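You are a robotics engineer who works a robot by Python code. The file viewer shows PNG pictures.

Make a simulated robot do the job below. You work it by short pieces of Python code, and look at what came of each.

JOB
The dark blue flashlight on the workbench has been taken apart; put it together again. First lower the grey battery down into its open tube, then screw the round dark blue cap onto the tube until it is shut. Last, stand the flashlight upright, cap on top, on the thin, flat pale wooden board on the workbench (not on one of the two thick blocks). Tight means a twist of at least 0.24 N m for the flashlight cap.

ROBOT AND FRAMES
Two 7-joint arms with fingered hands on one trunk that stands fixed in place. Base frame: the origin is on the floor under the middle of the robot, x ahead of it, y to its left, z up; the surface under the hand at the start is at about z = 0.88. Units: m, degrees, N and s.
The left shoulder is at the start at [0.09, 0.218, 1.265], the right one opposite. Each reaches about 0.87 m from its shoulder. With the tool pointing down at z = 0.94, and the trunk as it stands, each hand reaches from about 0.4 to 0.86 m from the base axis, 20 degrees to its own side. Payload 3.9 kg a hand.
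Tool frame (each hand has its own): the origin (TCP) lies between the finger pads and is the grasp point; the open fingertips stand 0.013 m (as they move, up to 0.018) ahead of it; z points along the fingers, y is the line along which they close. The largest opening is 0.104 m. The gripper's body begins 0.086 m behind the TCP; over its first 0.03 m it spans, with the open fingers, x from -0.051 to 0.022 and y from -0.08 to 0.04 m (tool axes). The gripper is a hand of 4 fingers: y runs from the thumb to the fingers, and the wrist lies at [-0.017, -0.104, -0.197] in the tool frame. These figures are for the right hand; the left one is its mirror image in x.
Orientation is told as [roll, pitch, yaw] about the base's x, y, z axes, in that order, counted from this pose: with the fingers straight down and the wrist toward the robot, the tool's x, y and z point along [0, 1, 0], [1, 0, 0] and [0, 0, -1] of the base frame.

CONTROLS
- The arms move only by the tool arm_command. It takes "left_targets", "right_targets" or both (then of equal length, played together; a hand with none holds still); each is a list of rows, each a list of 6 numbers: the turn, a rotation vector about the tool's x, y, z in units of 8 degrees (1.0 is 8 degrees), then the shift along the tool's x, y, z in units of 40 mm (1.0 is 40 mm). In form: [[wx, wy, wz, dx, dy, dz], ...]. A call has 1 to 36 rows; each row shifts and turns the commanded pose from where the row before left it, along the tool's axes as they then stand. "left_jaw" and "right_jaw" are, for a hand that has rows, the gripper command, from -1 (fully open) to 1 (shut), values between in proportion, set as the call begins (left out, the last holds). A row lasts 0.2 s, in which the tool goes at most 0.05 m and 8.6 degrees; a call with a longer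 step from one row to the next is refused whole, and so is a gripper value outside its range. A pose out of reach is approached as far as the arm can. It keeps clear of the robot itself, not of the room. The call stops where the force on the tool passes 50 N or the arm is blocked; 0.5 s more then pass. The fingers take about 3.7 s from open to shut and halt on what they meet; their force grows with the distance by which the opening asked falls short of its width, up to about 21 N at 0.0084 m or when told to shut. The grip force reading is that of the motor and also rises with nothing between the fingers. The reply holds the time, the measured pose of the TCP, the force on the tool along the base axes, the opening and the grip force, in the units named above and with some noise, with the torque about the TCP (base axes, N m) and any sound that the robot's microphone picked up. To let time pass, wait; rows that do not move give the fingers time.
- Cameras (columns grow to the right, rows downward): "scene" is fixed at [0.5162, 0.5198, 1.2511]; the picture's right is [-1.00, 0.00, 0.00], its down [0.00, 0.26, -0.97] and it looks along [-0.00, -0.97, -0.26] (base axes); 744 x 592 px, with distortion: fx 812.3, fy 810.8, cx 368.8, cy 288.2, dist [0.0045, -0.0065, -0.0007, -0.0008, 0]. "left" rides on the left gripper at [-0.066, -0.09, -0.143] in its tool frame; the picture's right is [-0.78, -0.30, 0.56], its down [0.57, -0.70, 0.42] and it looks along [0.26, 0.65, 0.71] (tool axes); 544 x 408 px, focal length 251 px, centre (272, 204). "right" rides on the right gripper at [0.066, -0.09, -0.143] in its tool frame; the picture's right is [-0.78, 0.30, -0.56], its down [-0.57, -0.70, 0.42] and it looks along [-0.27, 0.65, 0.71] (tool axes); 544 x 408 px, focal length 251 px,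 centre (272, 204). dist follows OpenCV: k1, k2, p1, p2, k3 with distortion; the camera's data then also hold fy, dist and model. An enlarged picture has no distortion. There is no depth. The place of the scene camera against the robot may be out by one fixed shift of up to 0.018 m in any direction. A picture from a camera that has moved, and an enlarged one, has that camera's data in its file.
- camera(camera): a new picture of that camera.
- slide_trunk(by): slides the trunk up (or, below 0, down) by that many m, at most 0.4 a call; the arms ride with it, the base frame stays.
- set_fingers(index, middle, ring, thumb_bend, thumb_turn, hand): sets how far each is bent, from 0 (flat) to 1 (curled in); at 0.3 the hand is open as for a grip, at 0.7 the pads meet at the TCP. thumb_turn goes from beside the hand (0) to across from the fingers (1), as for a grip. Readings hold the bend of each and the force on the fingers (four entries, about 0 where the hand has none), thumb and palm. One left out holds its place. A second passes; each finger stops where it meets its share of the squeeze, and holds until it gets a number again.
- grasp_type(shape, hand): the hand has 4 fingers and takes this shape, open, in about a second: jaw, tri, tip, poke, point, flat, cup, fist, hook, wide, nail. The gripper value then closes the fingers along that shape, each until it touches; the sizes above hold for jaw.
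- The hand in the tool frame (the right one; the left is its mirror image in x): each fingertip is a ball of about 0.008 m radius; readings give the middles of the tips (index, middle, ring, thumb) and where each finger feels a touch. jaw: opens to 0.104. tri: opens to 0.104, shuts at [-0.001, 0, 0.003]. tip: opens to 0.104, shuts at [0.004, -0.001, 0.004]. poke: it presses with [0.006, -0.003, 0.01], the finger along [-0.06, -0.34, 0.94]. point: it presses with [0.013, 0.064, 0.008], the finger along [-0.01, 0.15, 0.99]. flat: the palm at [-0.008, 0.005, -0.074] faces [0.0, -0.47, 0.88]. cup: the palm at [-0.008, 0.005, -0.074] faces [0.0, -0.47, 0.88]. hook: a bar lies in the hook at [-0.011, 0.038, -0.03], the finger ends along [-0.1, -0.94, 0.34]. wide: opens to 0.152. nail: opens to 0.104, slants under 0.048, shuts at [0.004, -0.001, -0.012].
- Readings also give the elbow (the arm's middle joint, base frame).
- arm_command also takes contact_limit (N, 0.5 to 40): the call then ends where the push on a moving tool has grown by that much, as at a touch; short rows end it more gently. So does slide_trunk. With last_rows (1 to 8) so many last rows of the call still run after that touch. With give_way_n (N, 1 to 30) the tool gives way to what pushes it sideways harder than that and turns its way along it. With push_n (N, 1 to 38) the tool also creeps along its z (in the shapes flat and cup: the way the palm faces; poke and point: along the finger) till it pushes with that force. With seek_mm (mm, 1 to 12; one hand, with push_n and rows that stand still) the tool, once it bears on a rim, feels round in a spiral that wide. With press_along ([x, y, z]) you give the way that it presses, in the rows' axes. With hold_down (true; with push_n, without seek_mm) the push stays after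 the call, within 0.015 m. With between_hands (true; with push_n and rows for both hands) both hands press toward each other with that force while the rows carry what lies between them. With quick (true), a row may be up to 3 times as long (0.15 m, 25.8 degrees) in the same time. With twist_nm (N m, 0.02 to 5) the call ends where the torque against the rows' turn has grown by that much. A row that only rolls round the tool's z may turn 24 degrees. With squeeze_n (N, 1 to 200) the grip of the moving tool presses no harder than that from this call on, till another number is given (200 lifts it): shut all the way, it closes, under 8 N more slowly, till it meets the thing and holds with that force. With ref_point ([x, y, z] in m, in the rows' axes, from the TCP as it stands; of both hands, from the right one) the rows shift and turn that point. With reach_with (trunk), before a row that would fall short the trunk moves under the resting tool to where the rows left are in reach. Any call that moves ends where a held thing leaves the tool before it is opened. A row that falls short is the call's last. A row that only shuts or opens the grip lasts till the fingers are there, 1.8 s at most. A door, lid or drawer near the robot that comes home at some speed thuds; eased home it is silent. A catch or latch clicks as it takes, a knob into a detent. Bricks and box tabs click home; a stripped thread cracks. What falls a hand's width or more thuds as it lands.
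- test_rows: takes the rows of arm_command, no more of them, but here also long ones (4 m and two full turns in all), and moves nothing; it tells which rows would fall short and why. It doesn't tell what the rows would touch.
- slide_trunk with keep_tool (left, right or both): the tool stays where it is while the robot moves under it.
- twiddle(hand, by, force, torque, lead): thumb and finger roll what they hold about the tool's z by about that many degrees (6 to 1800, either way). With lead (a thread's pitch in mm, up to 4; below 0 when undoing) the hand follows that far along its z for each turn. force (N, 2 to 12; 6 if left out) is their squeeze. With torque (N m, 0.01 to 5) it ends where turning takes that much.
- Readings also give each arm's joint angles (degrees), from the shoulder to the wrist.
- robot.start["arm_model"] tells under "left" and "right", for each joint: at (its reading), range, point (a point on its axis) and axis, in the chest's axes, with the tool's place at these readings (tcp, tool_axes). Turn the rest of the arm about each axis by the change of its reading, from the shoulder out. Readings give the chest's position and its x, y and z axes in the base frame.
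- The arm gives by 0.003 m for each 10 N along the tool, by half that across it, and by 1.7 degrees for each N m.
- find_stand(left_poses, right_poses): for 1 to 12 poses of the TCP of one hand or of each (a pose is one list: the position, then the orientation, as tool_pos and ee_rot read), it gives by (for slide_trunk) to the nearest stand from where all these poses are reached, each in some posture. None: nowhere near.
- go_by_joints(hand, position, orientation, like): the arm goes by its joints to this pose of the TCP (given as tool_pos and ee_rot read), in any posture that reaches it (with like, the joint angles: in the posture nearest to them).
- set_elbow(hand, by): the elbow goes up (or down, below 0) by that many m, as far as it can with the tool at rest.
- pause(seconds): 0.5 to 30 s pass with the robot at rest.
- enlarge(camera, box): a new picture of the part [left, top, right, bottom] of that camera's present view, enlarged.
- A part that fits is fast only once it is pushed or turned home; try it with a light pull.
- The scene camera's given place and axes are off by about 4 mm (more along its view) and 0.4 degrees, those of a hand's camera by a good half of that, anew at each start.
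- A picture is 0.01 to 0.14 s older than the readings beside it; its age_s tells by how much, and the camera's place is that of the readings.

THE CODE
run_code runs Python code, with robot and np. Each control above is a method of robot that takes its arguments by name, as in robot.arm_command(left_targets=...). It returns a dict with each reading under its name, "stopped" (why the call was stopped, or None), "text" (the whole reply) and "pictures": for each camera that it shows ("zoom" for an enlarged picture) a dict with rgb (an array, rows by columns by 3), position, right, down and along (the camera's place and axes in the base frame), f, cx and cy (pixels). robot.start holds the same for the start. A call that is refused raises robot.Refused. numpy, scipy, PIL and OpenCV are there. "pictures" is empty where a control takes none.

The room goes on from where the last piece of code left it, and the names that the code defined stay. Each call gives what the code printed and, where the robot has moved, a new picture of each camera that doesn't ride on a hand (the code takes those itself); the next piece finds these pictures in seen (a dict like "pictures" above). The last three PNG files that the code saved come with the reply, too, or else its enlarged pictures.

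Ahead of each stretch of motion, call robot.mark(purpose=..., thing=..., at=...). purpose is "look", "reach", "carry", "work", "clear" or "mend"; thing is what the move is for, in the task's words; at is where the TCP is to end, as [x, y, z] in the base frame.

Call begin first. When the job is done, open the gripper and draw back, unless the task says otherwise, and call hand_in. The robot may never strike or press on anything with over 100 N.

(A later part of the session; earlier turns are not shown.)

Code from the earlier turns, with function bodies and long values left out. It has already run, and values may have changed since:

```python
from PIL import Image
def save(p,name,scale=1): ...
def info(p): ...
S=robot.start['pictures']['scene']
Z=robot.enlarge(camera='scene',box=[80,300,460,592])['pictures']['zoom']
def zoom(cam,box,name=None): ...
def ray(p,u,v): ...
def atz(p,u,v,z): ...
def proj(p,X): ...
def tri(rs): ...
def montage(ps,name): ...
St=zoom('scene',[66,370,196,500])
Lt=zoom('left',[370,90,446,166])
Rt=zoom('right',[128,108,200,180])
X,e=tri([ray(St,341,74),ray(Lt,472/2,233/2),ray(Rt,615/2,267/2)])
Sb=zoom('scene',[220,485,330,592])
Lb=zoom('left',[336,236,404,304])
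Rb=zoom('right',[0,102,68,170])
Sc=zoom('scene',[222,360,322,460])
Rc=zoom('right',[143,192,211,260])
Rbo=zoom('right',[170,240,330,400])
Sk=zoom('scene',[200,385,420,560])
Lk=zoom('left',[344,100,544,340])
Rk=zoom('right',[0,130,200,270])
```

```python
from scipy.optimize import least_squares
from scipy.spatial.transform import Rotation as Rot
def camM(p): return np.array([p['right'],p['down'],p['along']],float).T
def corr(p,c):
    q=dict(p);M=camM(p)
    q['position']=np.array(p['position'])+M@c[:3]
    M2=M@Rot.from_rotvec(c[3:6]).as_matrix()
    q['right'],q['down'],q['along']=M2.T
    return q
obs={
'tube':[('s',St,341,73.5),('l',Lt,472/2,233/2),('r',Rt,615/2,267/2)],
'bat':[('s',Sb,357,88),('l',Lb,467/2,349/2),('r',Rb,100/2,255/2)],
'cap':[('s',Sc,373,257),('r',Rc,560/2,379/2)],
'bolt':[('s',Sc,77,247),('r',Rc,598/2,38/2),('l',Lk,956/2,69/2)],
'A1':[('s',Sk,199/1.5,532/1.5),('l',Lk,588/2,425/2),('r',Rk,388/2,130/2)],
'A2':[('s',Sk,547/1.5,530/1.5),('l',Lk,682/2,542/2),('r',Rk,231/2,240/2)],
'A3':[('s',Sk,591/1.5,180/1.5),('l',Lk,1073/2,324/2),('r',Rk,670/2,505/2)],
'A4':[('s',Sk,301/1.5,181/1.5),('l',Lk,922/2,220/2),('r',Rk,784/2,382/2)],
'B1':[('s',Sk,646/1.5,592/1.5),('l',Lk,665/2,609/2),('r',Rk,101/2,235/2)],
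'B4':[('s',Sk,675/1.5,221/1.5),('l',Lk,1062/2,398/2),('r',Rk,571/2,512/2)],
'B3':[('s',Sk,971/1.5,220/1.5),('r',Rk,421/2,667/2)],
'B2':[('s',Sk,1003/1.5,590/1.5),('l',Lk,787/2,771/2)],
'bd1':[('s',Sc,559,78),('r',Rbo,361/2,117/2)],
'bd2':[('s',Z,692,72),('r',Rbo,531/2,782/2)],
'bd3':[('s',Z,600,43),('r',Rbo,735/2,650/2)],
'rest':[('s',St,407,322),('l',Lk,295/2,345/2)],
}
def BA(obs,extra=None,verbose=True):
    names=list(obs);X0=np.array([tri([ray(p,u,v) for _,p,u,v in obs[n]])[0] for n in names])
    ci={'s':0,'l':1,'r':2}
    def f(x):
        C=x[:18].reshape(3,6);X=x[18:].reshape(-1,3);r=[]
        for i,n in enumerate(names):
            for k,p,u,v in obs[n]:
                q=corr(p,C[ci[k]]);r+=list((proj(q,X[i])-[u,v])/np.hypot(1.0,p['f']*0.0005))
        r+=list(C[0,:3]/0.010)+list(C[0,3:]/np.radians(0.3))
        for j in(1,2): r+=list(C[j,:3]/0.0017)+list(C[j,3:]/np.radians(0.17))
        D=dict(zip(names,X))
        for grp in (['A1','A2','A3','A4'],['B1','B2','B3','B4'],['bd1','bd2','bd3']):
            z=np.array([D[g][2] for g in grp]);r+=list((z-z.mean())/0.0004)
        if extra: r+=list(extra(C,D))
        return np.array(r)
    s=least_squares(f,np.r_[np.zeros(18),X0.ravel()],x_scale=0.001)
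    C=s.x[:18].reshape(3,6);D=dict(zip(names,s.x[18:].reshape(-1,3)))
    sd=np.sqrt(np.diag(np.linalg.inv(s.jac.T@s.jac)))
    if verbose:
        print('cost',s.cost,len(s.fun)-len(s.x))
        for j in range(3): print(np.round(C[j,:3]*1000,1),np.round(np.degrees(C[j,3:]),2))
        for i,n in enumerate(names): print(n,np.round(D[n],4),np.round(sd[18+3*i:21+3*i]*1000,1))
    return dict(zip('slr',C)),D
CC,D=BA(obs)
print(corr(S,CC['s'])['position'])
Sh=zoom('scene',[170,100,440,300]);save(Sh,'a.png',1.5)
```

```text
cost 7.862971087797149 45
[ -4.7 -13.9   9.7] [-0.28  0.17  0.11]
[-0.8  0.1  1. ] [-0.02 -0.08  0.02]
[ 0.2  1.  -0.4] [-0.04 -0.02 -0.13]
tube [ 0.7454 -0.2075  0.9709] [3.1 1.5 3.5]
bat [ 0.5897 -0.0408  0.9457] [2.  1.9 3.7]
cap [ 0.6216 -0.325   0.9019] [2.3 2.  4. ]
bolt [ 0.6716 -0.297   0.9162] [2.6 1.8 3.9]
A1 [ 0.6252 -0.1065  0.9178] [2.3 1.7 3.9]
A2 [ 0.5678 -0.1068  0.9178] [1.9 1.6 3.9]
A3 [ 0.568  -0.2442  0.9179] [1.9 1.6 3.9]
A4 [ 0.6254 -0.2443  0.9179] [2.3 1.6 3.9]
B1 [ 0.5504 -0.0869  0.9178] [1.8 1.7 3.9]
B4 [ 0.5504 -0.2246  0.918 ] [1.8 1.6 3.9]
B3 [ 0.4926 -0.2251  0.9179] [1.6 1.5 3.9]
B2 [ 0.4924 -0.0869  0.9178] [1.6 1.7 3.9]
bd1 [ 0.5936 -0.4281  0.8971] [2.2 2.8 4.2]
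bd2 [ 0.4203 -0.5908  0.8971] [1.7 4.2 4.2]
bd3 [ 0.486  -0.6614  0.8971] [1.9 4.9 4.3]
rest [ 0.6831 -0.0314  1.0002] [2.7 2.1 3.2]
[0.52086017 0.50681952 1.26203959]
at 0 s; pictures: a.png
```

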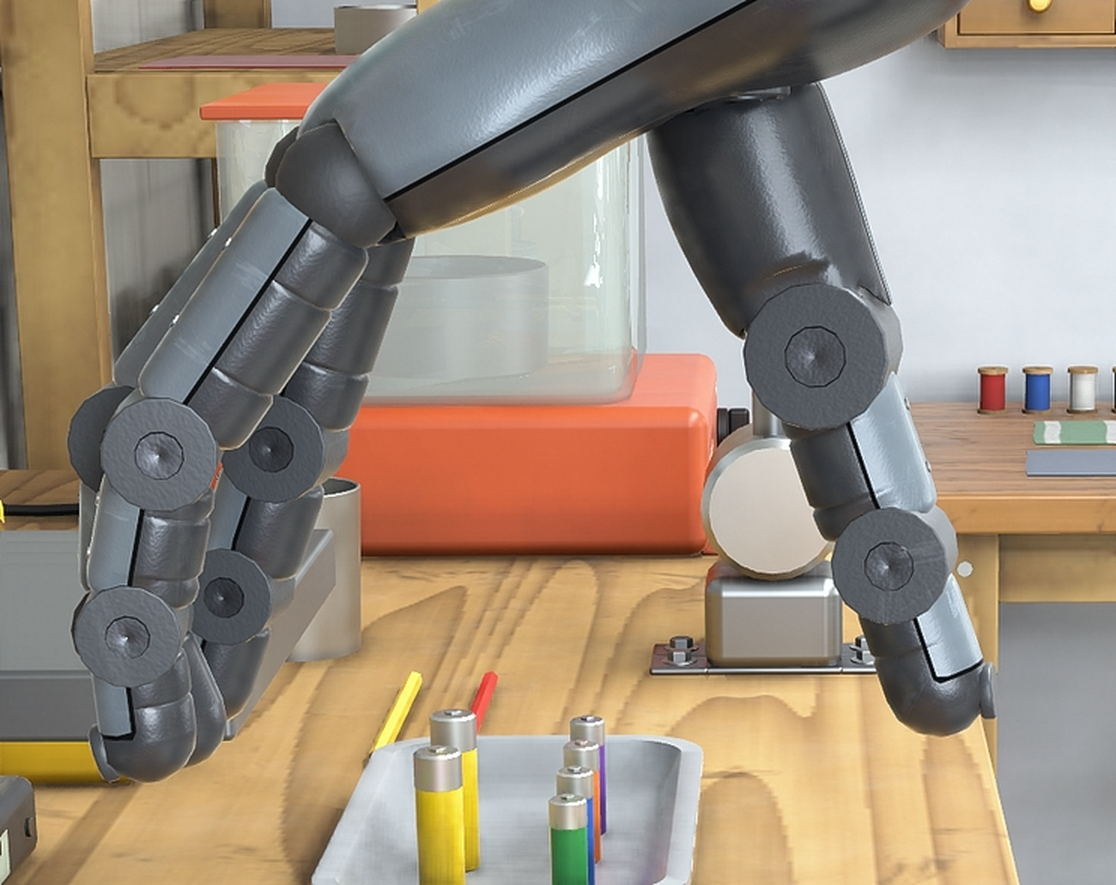

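```python
from PIL import ImageDraw
R0=np.array([[0,1,0],[1,0,0],[0,0,-1]],float).T
def RM(rpy): return Rot.from_euler('xyz',rpy,degrees=True).as_matrix()@R0
def RPY(M): return Rot.from_matrix(M@R0.T).as_euler('xyz',degrees=True)
def pose(r,h): return np.array(r[h+'_tool_pos'],float),RM(r[h+'_ee_rot'])
def tips(r,h):
    p,M=pose(r,h);return p+np.array(r[h+'_fingertips'])@M.T
def overlay(p,name,pts=(),balls=(),lines=(),scale=1.5):
    im=Image.fromarray(np.array(p['rgb']).astype(np.uint8));im=im.resize((int(im.width*scale),int(im.height*scale)),Image.LANCZOS)
    d=ImageDraw.Draw(im)
    for X in pts:
        u,v=proj(p,X)*scale;d.line([u-6,v,u+6,v],fill='red');d.line([u,v-6,u,v+6],fill='red')
    for X,r in balls:
        u,v=proj(p,X)*scale;rr=r*p['f']*scale/((np.array(X)-p['position'])@np.array(p['along']))
        d.ellipse([u-rr,v-rr,u+rr,v+rr],outline='lime')
    for Ls in lines:
        uv=proj(p,np.array(Ls))*scale;d.line([tuple(a) for a in uv],fill='red')
    im.save(name)
def circ(c,r,n=np.array([0,0,1.])):
    n=np.array(n,float);a=np.cross(n,[1,0.1,0.01]);a/=np.linalg.norm(a);b=np.cross(n,a)
    t=np.linspace(0,2*np.pi,49)[:,None];return np.array(c)+r*(np.cos(t)*a+np.sin(t)*b)
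T=tips(robot.start,'left');print(T)
overlay(corr(Sh,CC['s']),'a.png',balls=[(t,0.008) for t in T])
Lh=zoom('left',[200,130,360,380]);overlay(corr(Lh,CC['l']),'b.png',balls=[(t,0.008) for t in T],scale=2)
Sr=zoom('scene',[300,0,500,130]);overlay(corr(Sr,CC['s']),'c.png',balls=[(t,0.008) for t in tips(robot.start,'right')])
```

```text
[[ 0.61749467 -0.0285      1.13619598]
 [ 0.61839328 -0.006       1.13539441]
 [ 0.61809973  0.0171      1.13909493]
 [ 0.49769835 -0.0166      1.13840507]]
at 0 s; pictures: a.png, b.png, c.png
```

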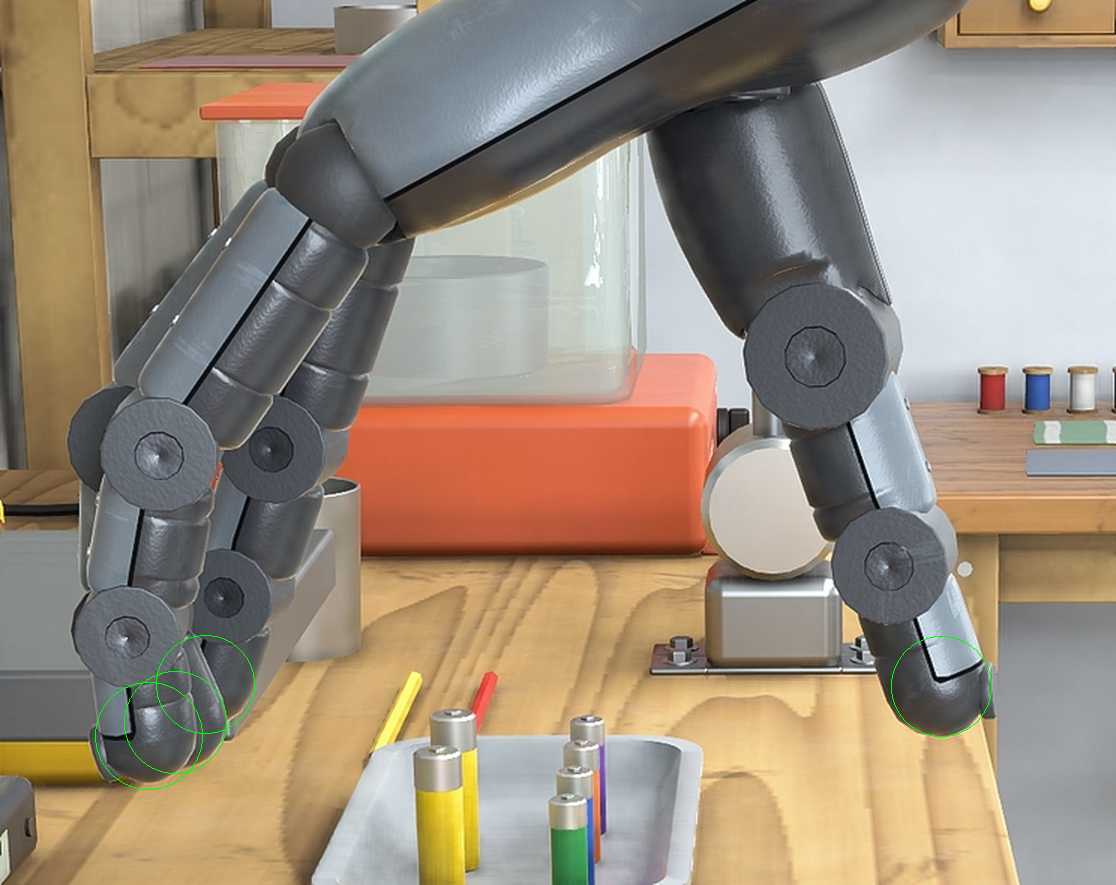

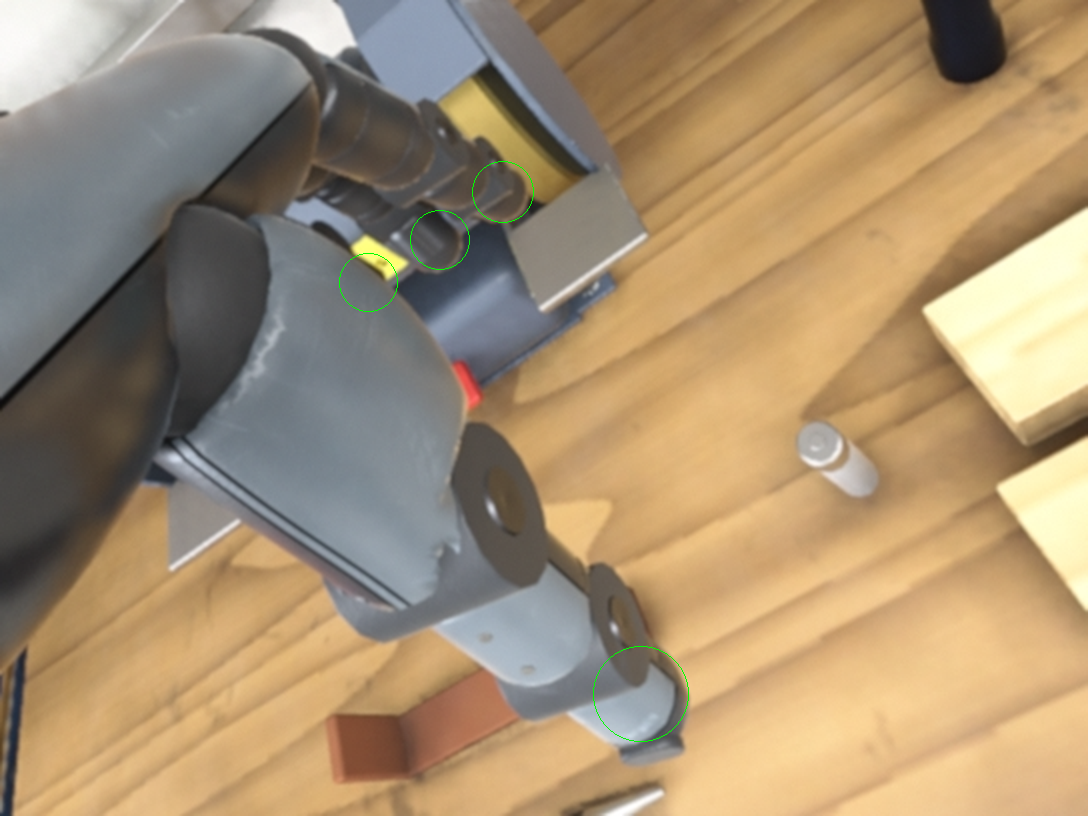

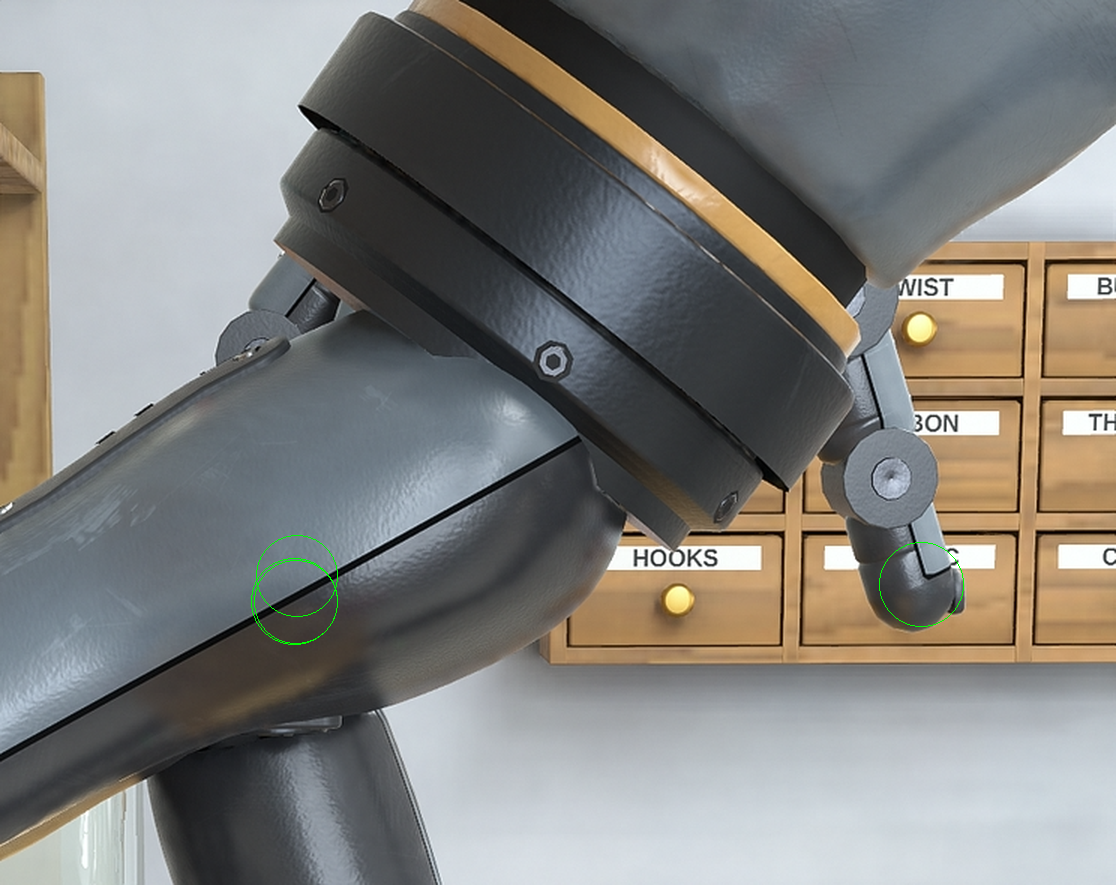

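```python
TL=tips(robot.start,'left');TR=tips(robot.start,'right')
known=[('s',Sh,TL[3],937/1.5,687/1.5),('s',Sh,TL[2],146/1.5,732/1.5),('s',Sr,TR[3],910/1.5,589/1.5),('l',Lh,TL[0],501/2,192/2),('l',Lh,TL[1],437/2,243/2)]
def extra(C,D):
    r=[]
    for k,p,X,u,v in known:
        q=corr(p,C['slr'.index(k)]);d=np.linalg.norm(X-q['position'])
        r+=list((proj(q,X)-[u,v])*d/p['f']/0.0007)
    return r
CC,D=BA(obs,extra)
cs=lambda p:corr(p,CC['s']);cl=lambda p:corr(p,CC['l']);cr=lambda p:corr(p,CC['r'])
def dep(p,X): return (np.array(X)-p['position'])@np.array(p['along'])
print('tube OD',(413-269)*dep(cs(St),D['tube'])/St['f']/np.hypot(1,0.29),'ID',(394-287)*dep(cs(St),D['tube'])/St['f']/np.hypot(1,0.29))
print('bat D',(427-290)*dep(cs(Sb),D['bat'])/Sb['f'])
print('cap D',(468-278)*dep(cs(Sc),D['cap'])/Sc['f'])
def vert_hit(p,u,v,xy):
    o,d=ray(p,u,v);t=((np.array(xy)-o[:2])@d[:2])/(d[:2]@d[:2]);return o+t*d
print('bat bottom',vert_hit(cs(Sb),372,533,D['bat'][:2]+[0,0.009]))
print('block bottom',vert_hit(cs(Sk),648/1.5,789/1.5,D['B1'][:2]+[0,0.001]))
print('tube bottom',vert_hit(cs(St),365,507,D['tube'][:2]+[0,0.0165]))
t=D['tube'];zt=0.882
ls=[circ(t,0.0101),circ(t-[0,0,0.001],0.0145),circ([t[0],t[1],zt],0.017),circ([t[0],t[1],zt+0.025],0.017)]
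overlay(cs(St),'a.png',lines=ls);overlay(cl(Lt),'b.png',lines=ls,scale=2);overlay(cr(Rt),'c.png',lines=ls,scale=2)
```

```text
cost 10.283839694097441 55
[ -4.9 -12.9   8.6] [-0.19  0.26  0.19]
[-0.5 -0.2  0.2] [-0.01 -0.03  0.1 ]
[ 0.6  1.7 -1.2] [-0.11  0.02 -0.1 ]
tube [ 0.7449 -0.2086  0.9708] [1.1 0.9 1.2]
bat [ 0.5893 -0.0414  0.9452] [0.6 0.7 1.1]
cap [ 0.6207 -0.3261  0.9018] [1.  1.3 1.5]
bolt [ 0.6707 -0.2981  0.9162] [1.  1.2 1.4]
A1 [ 0.6247 -0.1073  0.9175] [0.8 0.8 1.2]
A2 [ 0.5672 -0.1075  0.9174] [0.7 0.8 1.2]
A3 [ 0.5671 -0.2452  0.9177] [0.8 1.1 1.3]
A4 [ 0.6246 -0.2454  0.9177] [0.9 1.1 1.3]
B1 [ 0.5498 -0.0876  0.9173] [0.7 0.8 1.2]
B4 [ 0.5496 -0.2255  0.9176] [0.7 1.  1.2]
B3 [ 0.4917 -0.226   0.9175] [0.7 1.1 1.2]
B2 [ 0.4917 -0.0874  0.9173] [0.7 0.9 1.2]
bd1 [ 0.5924 -0.4291  0.8974] [1.1 1.9 1.8]
bd2 [ 0.4188 -0.5917  0.8974] [1.2 2.7 1.8]
bd3 [ 0.4843 -0.6625  0.8975] [1.3 3.1 1.9]
rest [ 0.6829 -0.0322  0.9999] [0.9 1.  1. ]
tube OD 0.028767875196094795 ID 0.021376129485987105
bat D 0.01877290444304474
cap D 0.03568082327977667
bat bottom [ 0.58824759 -0.03253874  0.88120294]
block bottom [ 0.54995271 -0.08654432  0.88159728]
tube bottom [ 0.74302412 -0.19269634  0.87966984]
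at 0 s; pictures: a.png, b.png, c.png
```

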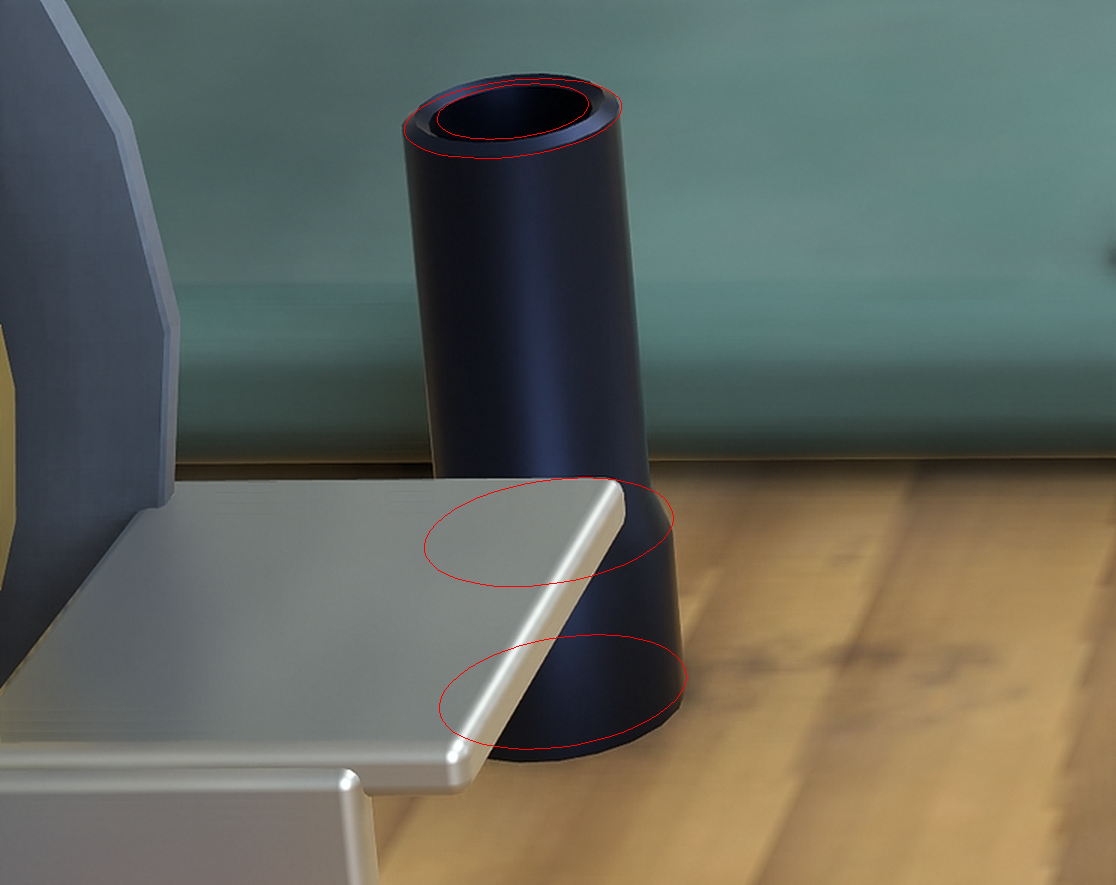

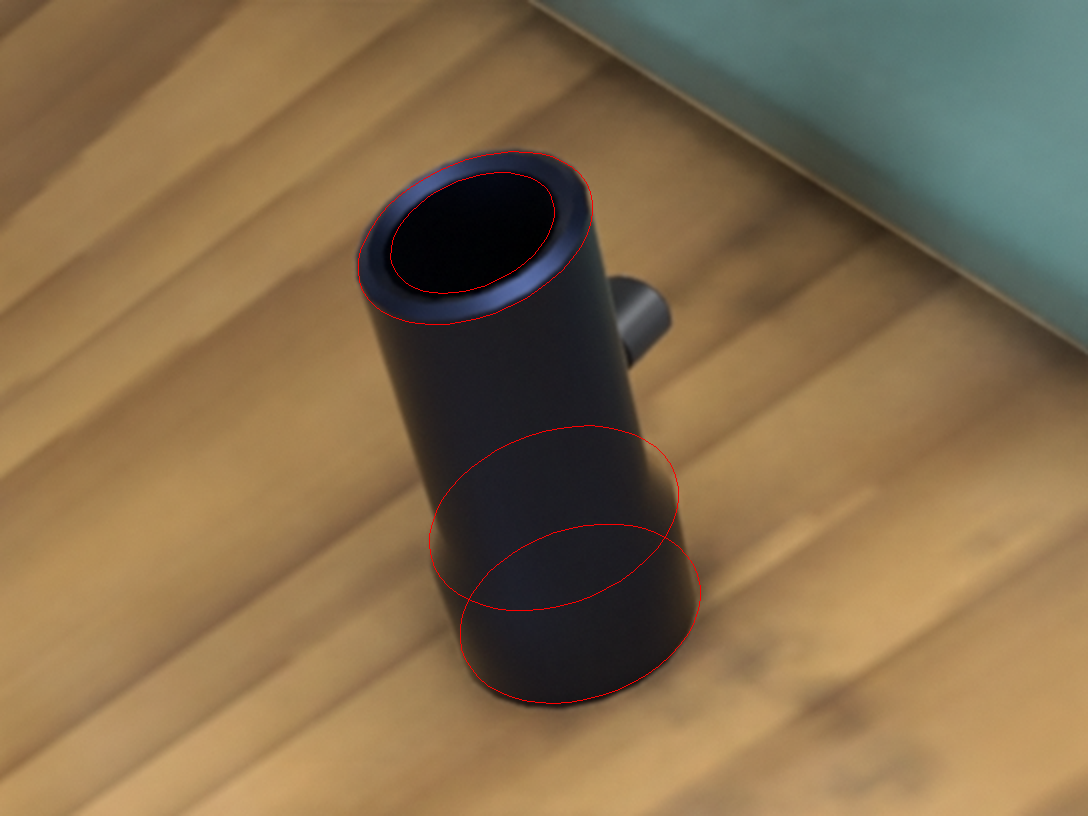

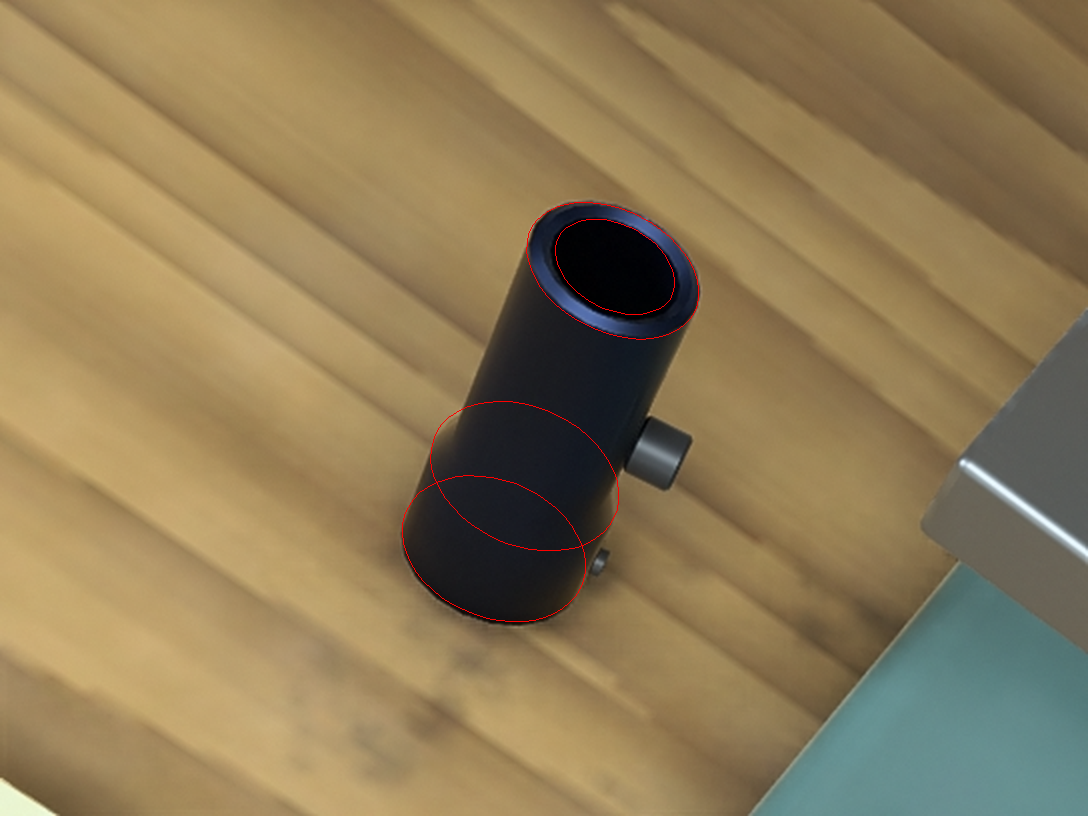

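```python
print('button end',tri([ray(cl(Lt),652/2,303/2),ray(cr(Rt),679/2,463/2)]))
Sd=zoom('scene',[0,0,380,450]);save(Sd,'a.png',1.5);print(info(Sd))
Rd=zoom('right',[140,0,440,270]);save(Rd,'b.png',2);print(info(Rd))
Ld=zoom('left',[344,0,544,170]);save(Ld,'c.png',2);print(info(Ld))
```

```text
button end (array([ 0.74830906, -0.23135336,  0.93195977]), [0.0005236724903622916, 0.0005236724903623192])
{'position': [0.5162, 0.5198, 1.2511], 'right': [-1.0, 0.0044, 0.0], 'down': [0.0011, 0.2599, -0.9656], 'along': [-0.0042, -0.9656, -0.2599], 'f': 1063.7, 'cx': 507.6, 'cy': 377.6, 'age_s': 0.096}
{'position': [0.3811, -0.3139, 1.3807], 'right': [0.2958, -0.7764, 0.5566], 'down': [-0.7018, -0.5719, -0.4248], 'along': [0.6481, -0.2649, -0.714], 'f': 379.9, 'cx': 244.8, 'cy': 308.3, 'age_s': 0.122}
{'position': [0.4666, -0.0825, 1.2823], 'right': [-0.2956, -0.7759, -0.5572], 'down': [-0.7017, 0.5723, -0.4245], 'along': [0.6482, 0.2655, -0.7136], 'f': 603.4, 'cx': -108.8, 'cy': 489.6, 'age_s': 0.105}
at 0 s; pictures: a.png, b.png, c.png
```

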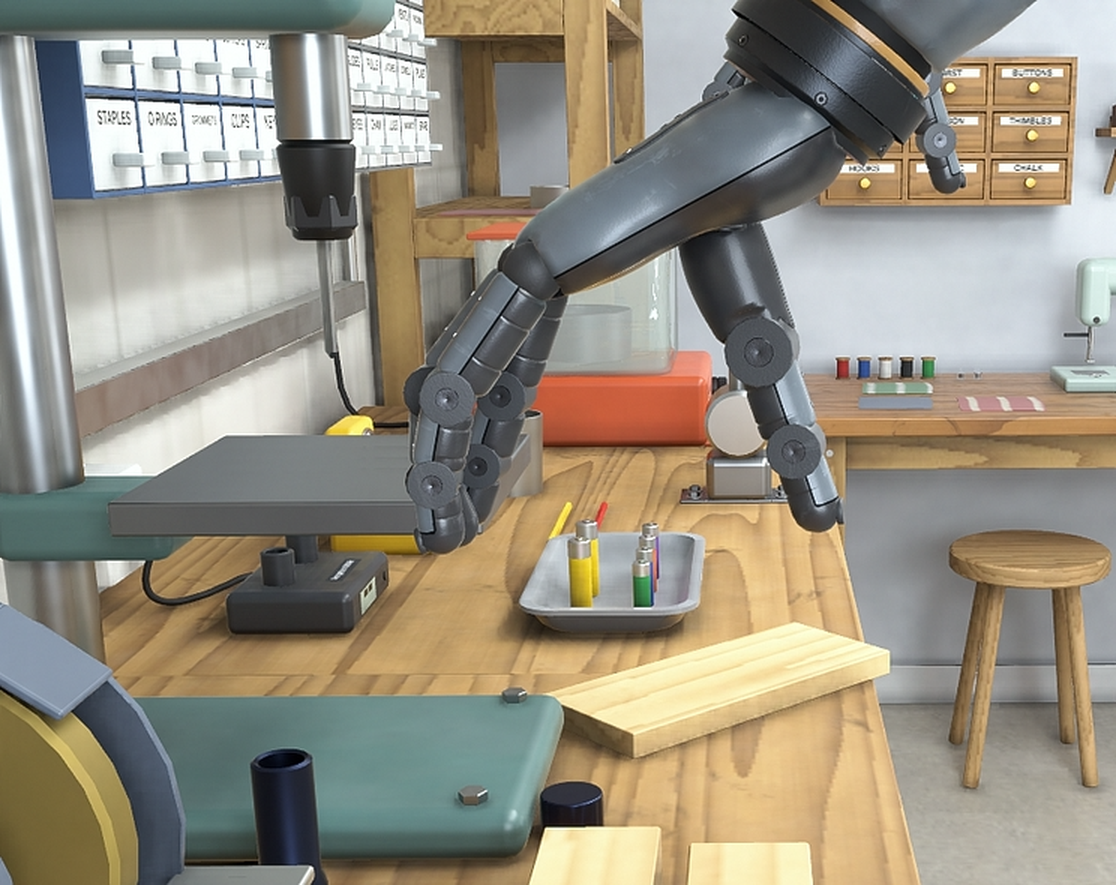

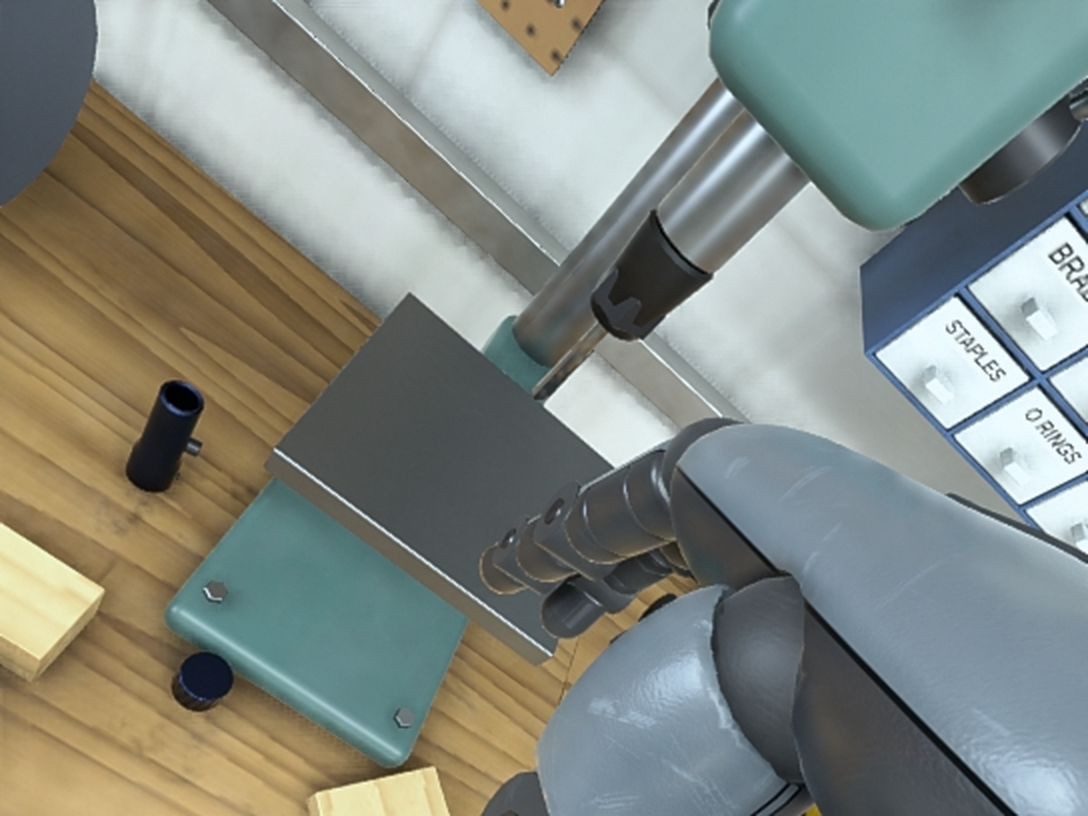

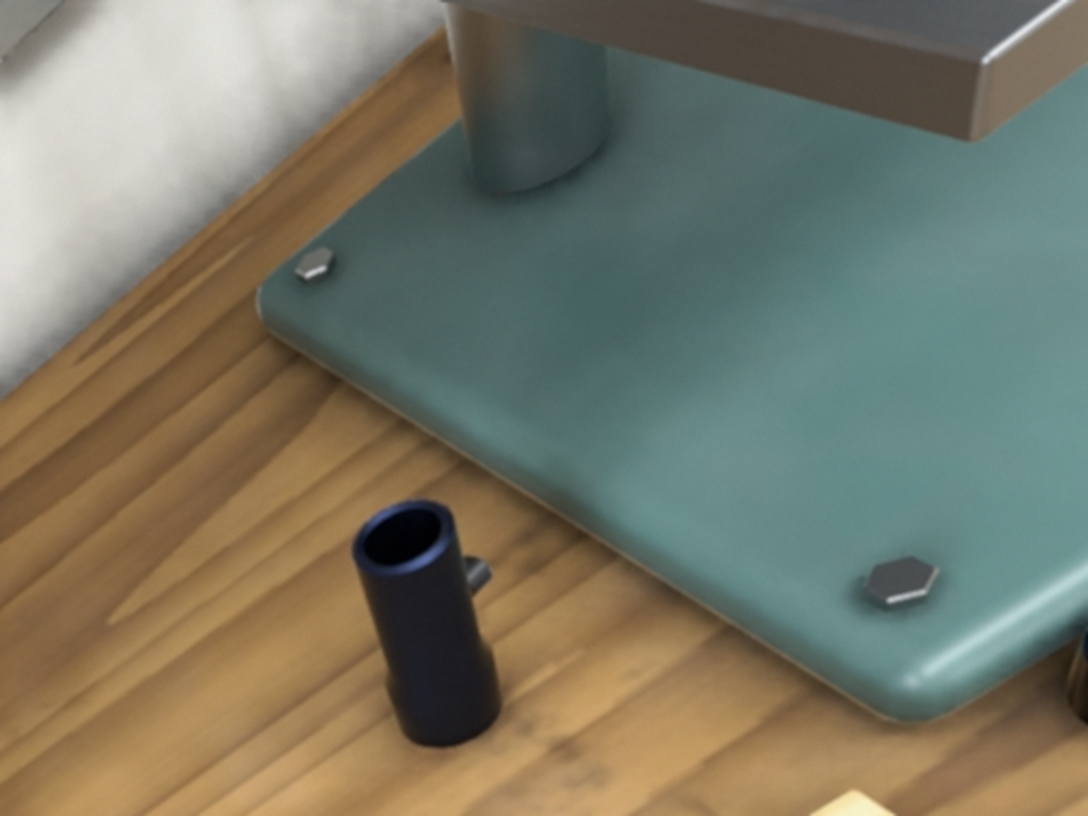

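```python
def P(n,r): print(n,np.round(r[0],4),np.round(r[1],4))
P('table near-left corner top',tri([ray(cl(Ld),983/2,63/2),ray(cr(Rd),275/2,449/2)]))
P('table near-left corner bottom',tri([ray(cl(Ld),973/2,141/2),ray(cr(Rd),266/2,467/2)]))
P('table far-left',tri([ray(cs(Sd),109/1.5,503/1.5),ray(cr(Rd),411/2,294/2)]))
P('drill tip',tri([ray(cs(Sd),332/1.5,356/1.5),ray(cr(Rd),537/2,396/2)]))
P('bolt2',tri([ray(cs(Sd),514/1.5,692/1.5),ray(cr(Rd),404/2,716/2)]))
P('head corner',tri([ray(cs(Sd),385/1.5,28/1.5),ray(cr(Rd),716/2,62/2)]))
zt=0.880
print('table near right',atz(cr(Rd),551/2,655/2,1.075))
print('base edge',atz(cr(Rc),480/2,238/2,zt+0.004),atz(cr(Rc),1000/2,568/2,zt+0.004),atz(cs(Sc),290,225,zt+0.008))
print('base left edge',atz(cl(Ld),600/2,540/2,zt+0.004),atz(cs(Sc),80,455,zt+0.002))
print('cap bottom',atz(cr(Rc),527/2,428/2,zt))
print('board4',atz(cr(Rbo),563/2,70/2,0.8974),'board bottom',vert_hit(cs(Sc),560,152,D['bd1'][:2]))
print('bench edge',atz(cs(S),480,590,zt),atz(cs(S),436,380,zt))
print('rest',atz(cl(Lk),188/2,424/2,1.0),atz(cl(Lk),262/2,280/2,1.0))
Rg=zoom('right',[0,0,180,135]);save(Rg,'a.png',2)
Lg=zoom('left',[190,80,350,250]);save(Lg,'b.png',2)
Sg=zoom('scene',[0,300,200,592]);save(Sg,'c.png',1.5)
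```

```text
table near-left corner top [ 0.6576 -0.2844  1.0789] [0.0002 0.0002]
table near-left corner bottom [ 0.6579 -0.2852  1.063 ] [0.0002 0.0002]
table far-left [ 0.8452 -0.2859  1.0794] [0.0004 0.0004]
drill tip [ 0.7513 -0.3786  1.142 ] [0.0006 0.0006]
bolt2 [ 0.6708 -0.457   0.9156] [0. 0.]
head corner [ 0.7023 -0.3359  1.3152] [0.0037 0.0037]
table near right [ 0.66072388 -0.47358608  1.075     ]
base edge [ 0.64417118 -0.30180993  0.884     ] [ 0.64467901 -0.4094401   0.884     ] [ 0.64252538 -0.37416004  0.888     ]
base left edge [ 0.76558514 -0.28095058  0.884     ] [ 0.66951687 -0.28348127  0.882     ]
cap bottom [ 0.62085758 -0.3268704   0.88      ]
board4 [ 0.65970242 -0.50143548  0.8974    ] board bottom [ 0.59290586 -0.42909327  0.88088971]
bench edge [ 0.43285804 -0.02206245  0.88      ] [ 0.42794005 -0.44812645  0.88      ]
rest [0.6819612  0.02528414 1.        ] [ 0.72386631 -0.03375233  1.        ]
at 0 s; pictures: a.png, b.png, c.png
```

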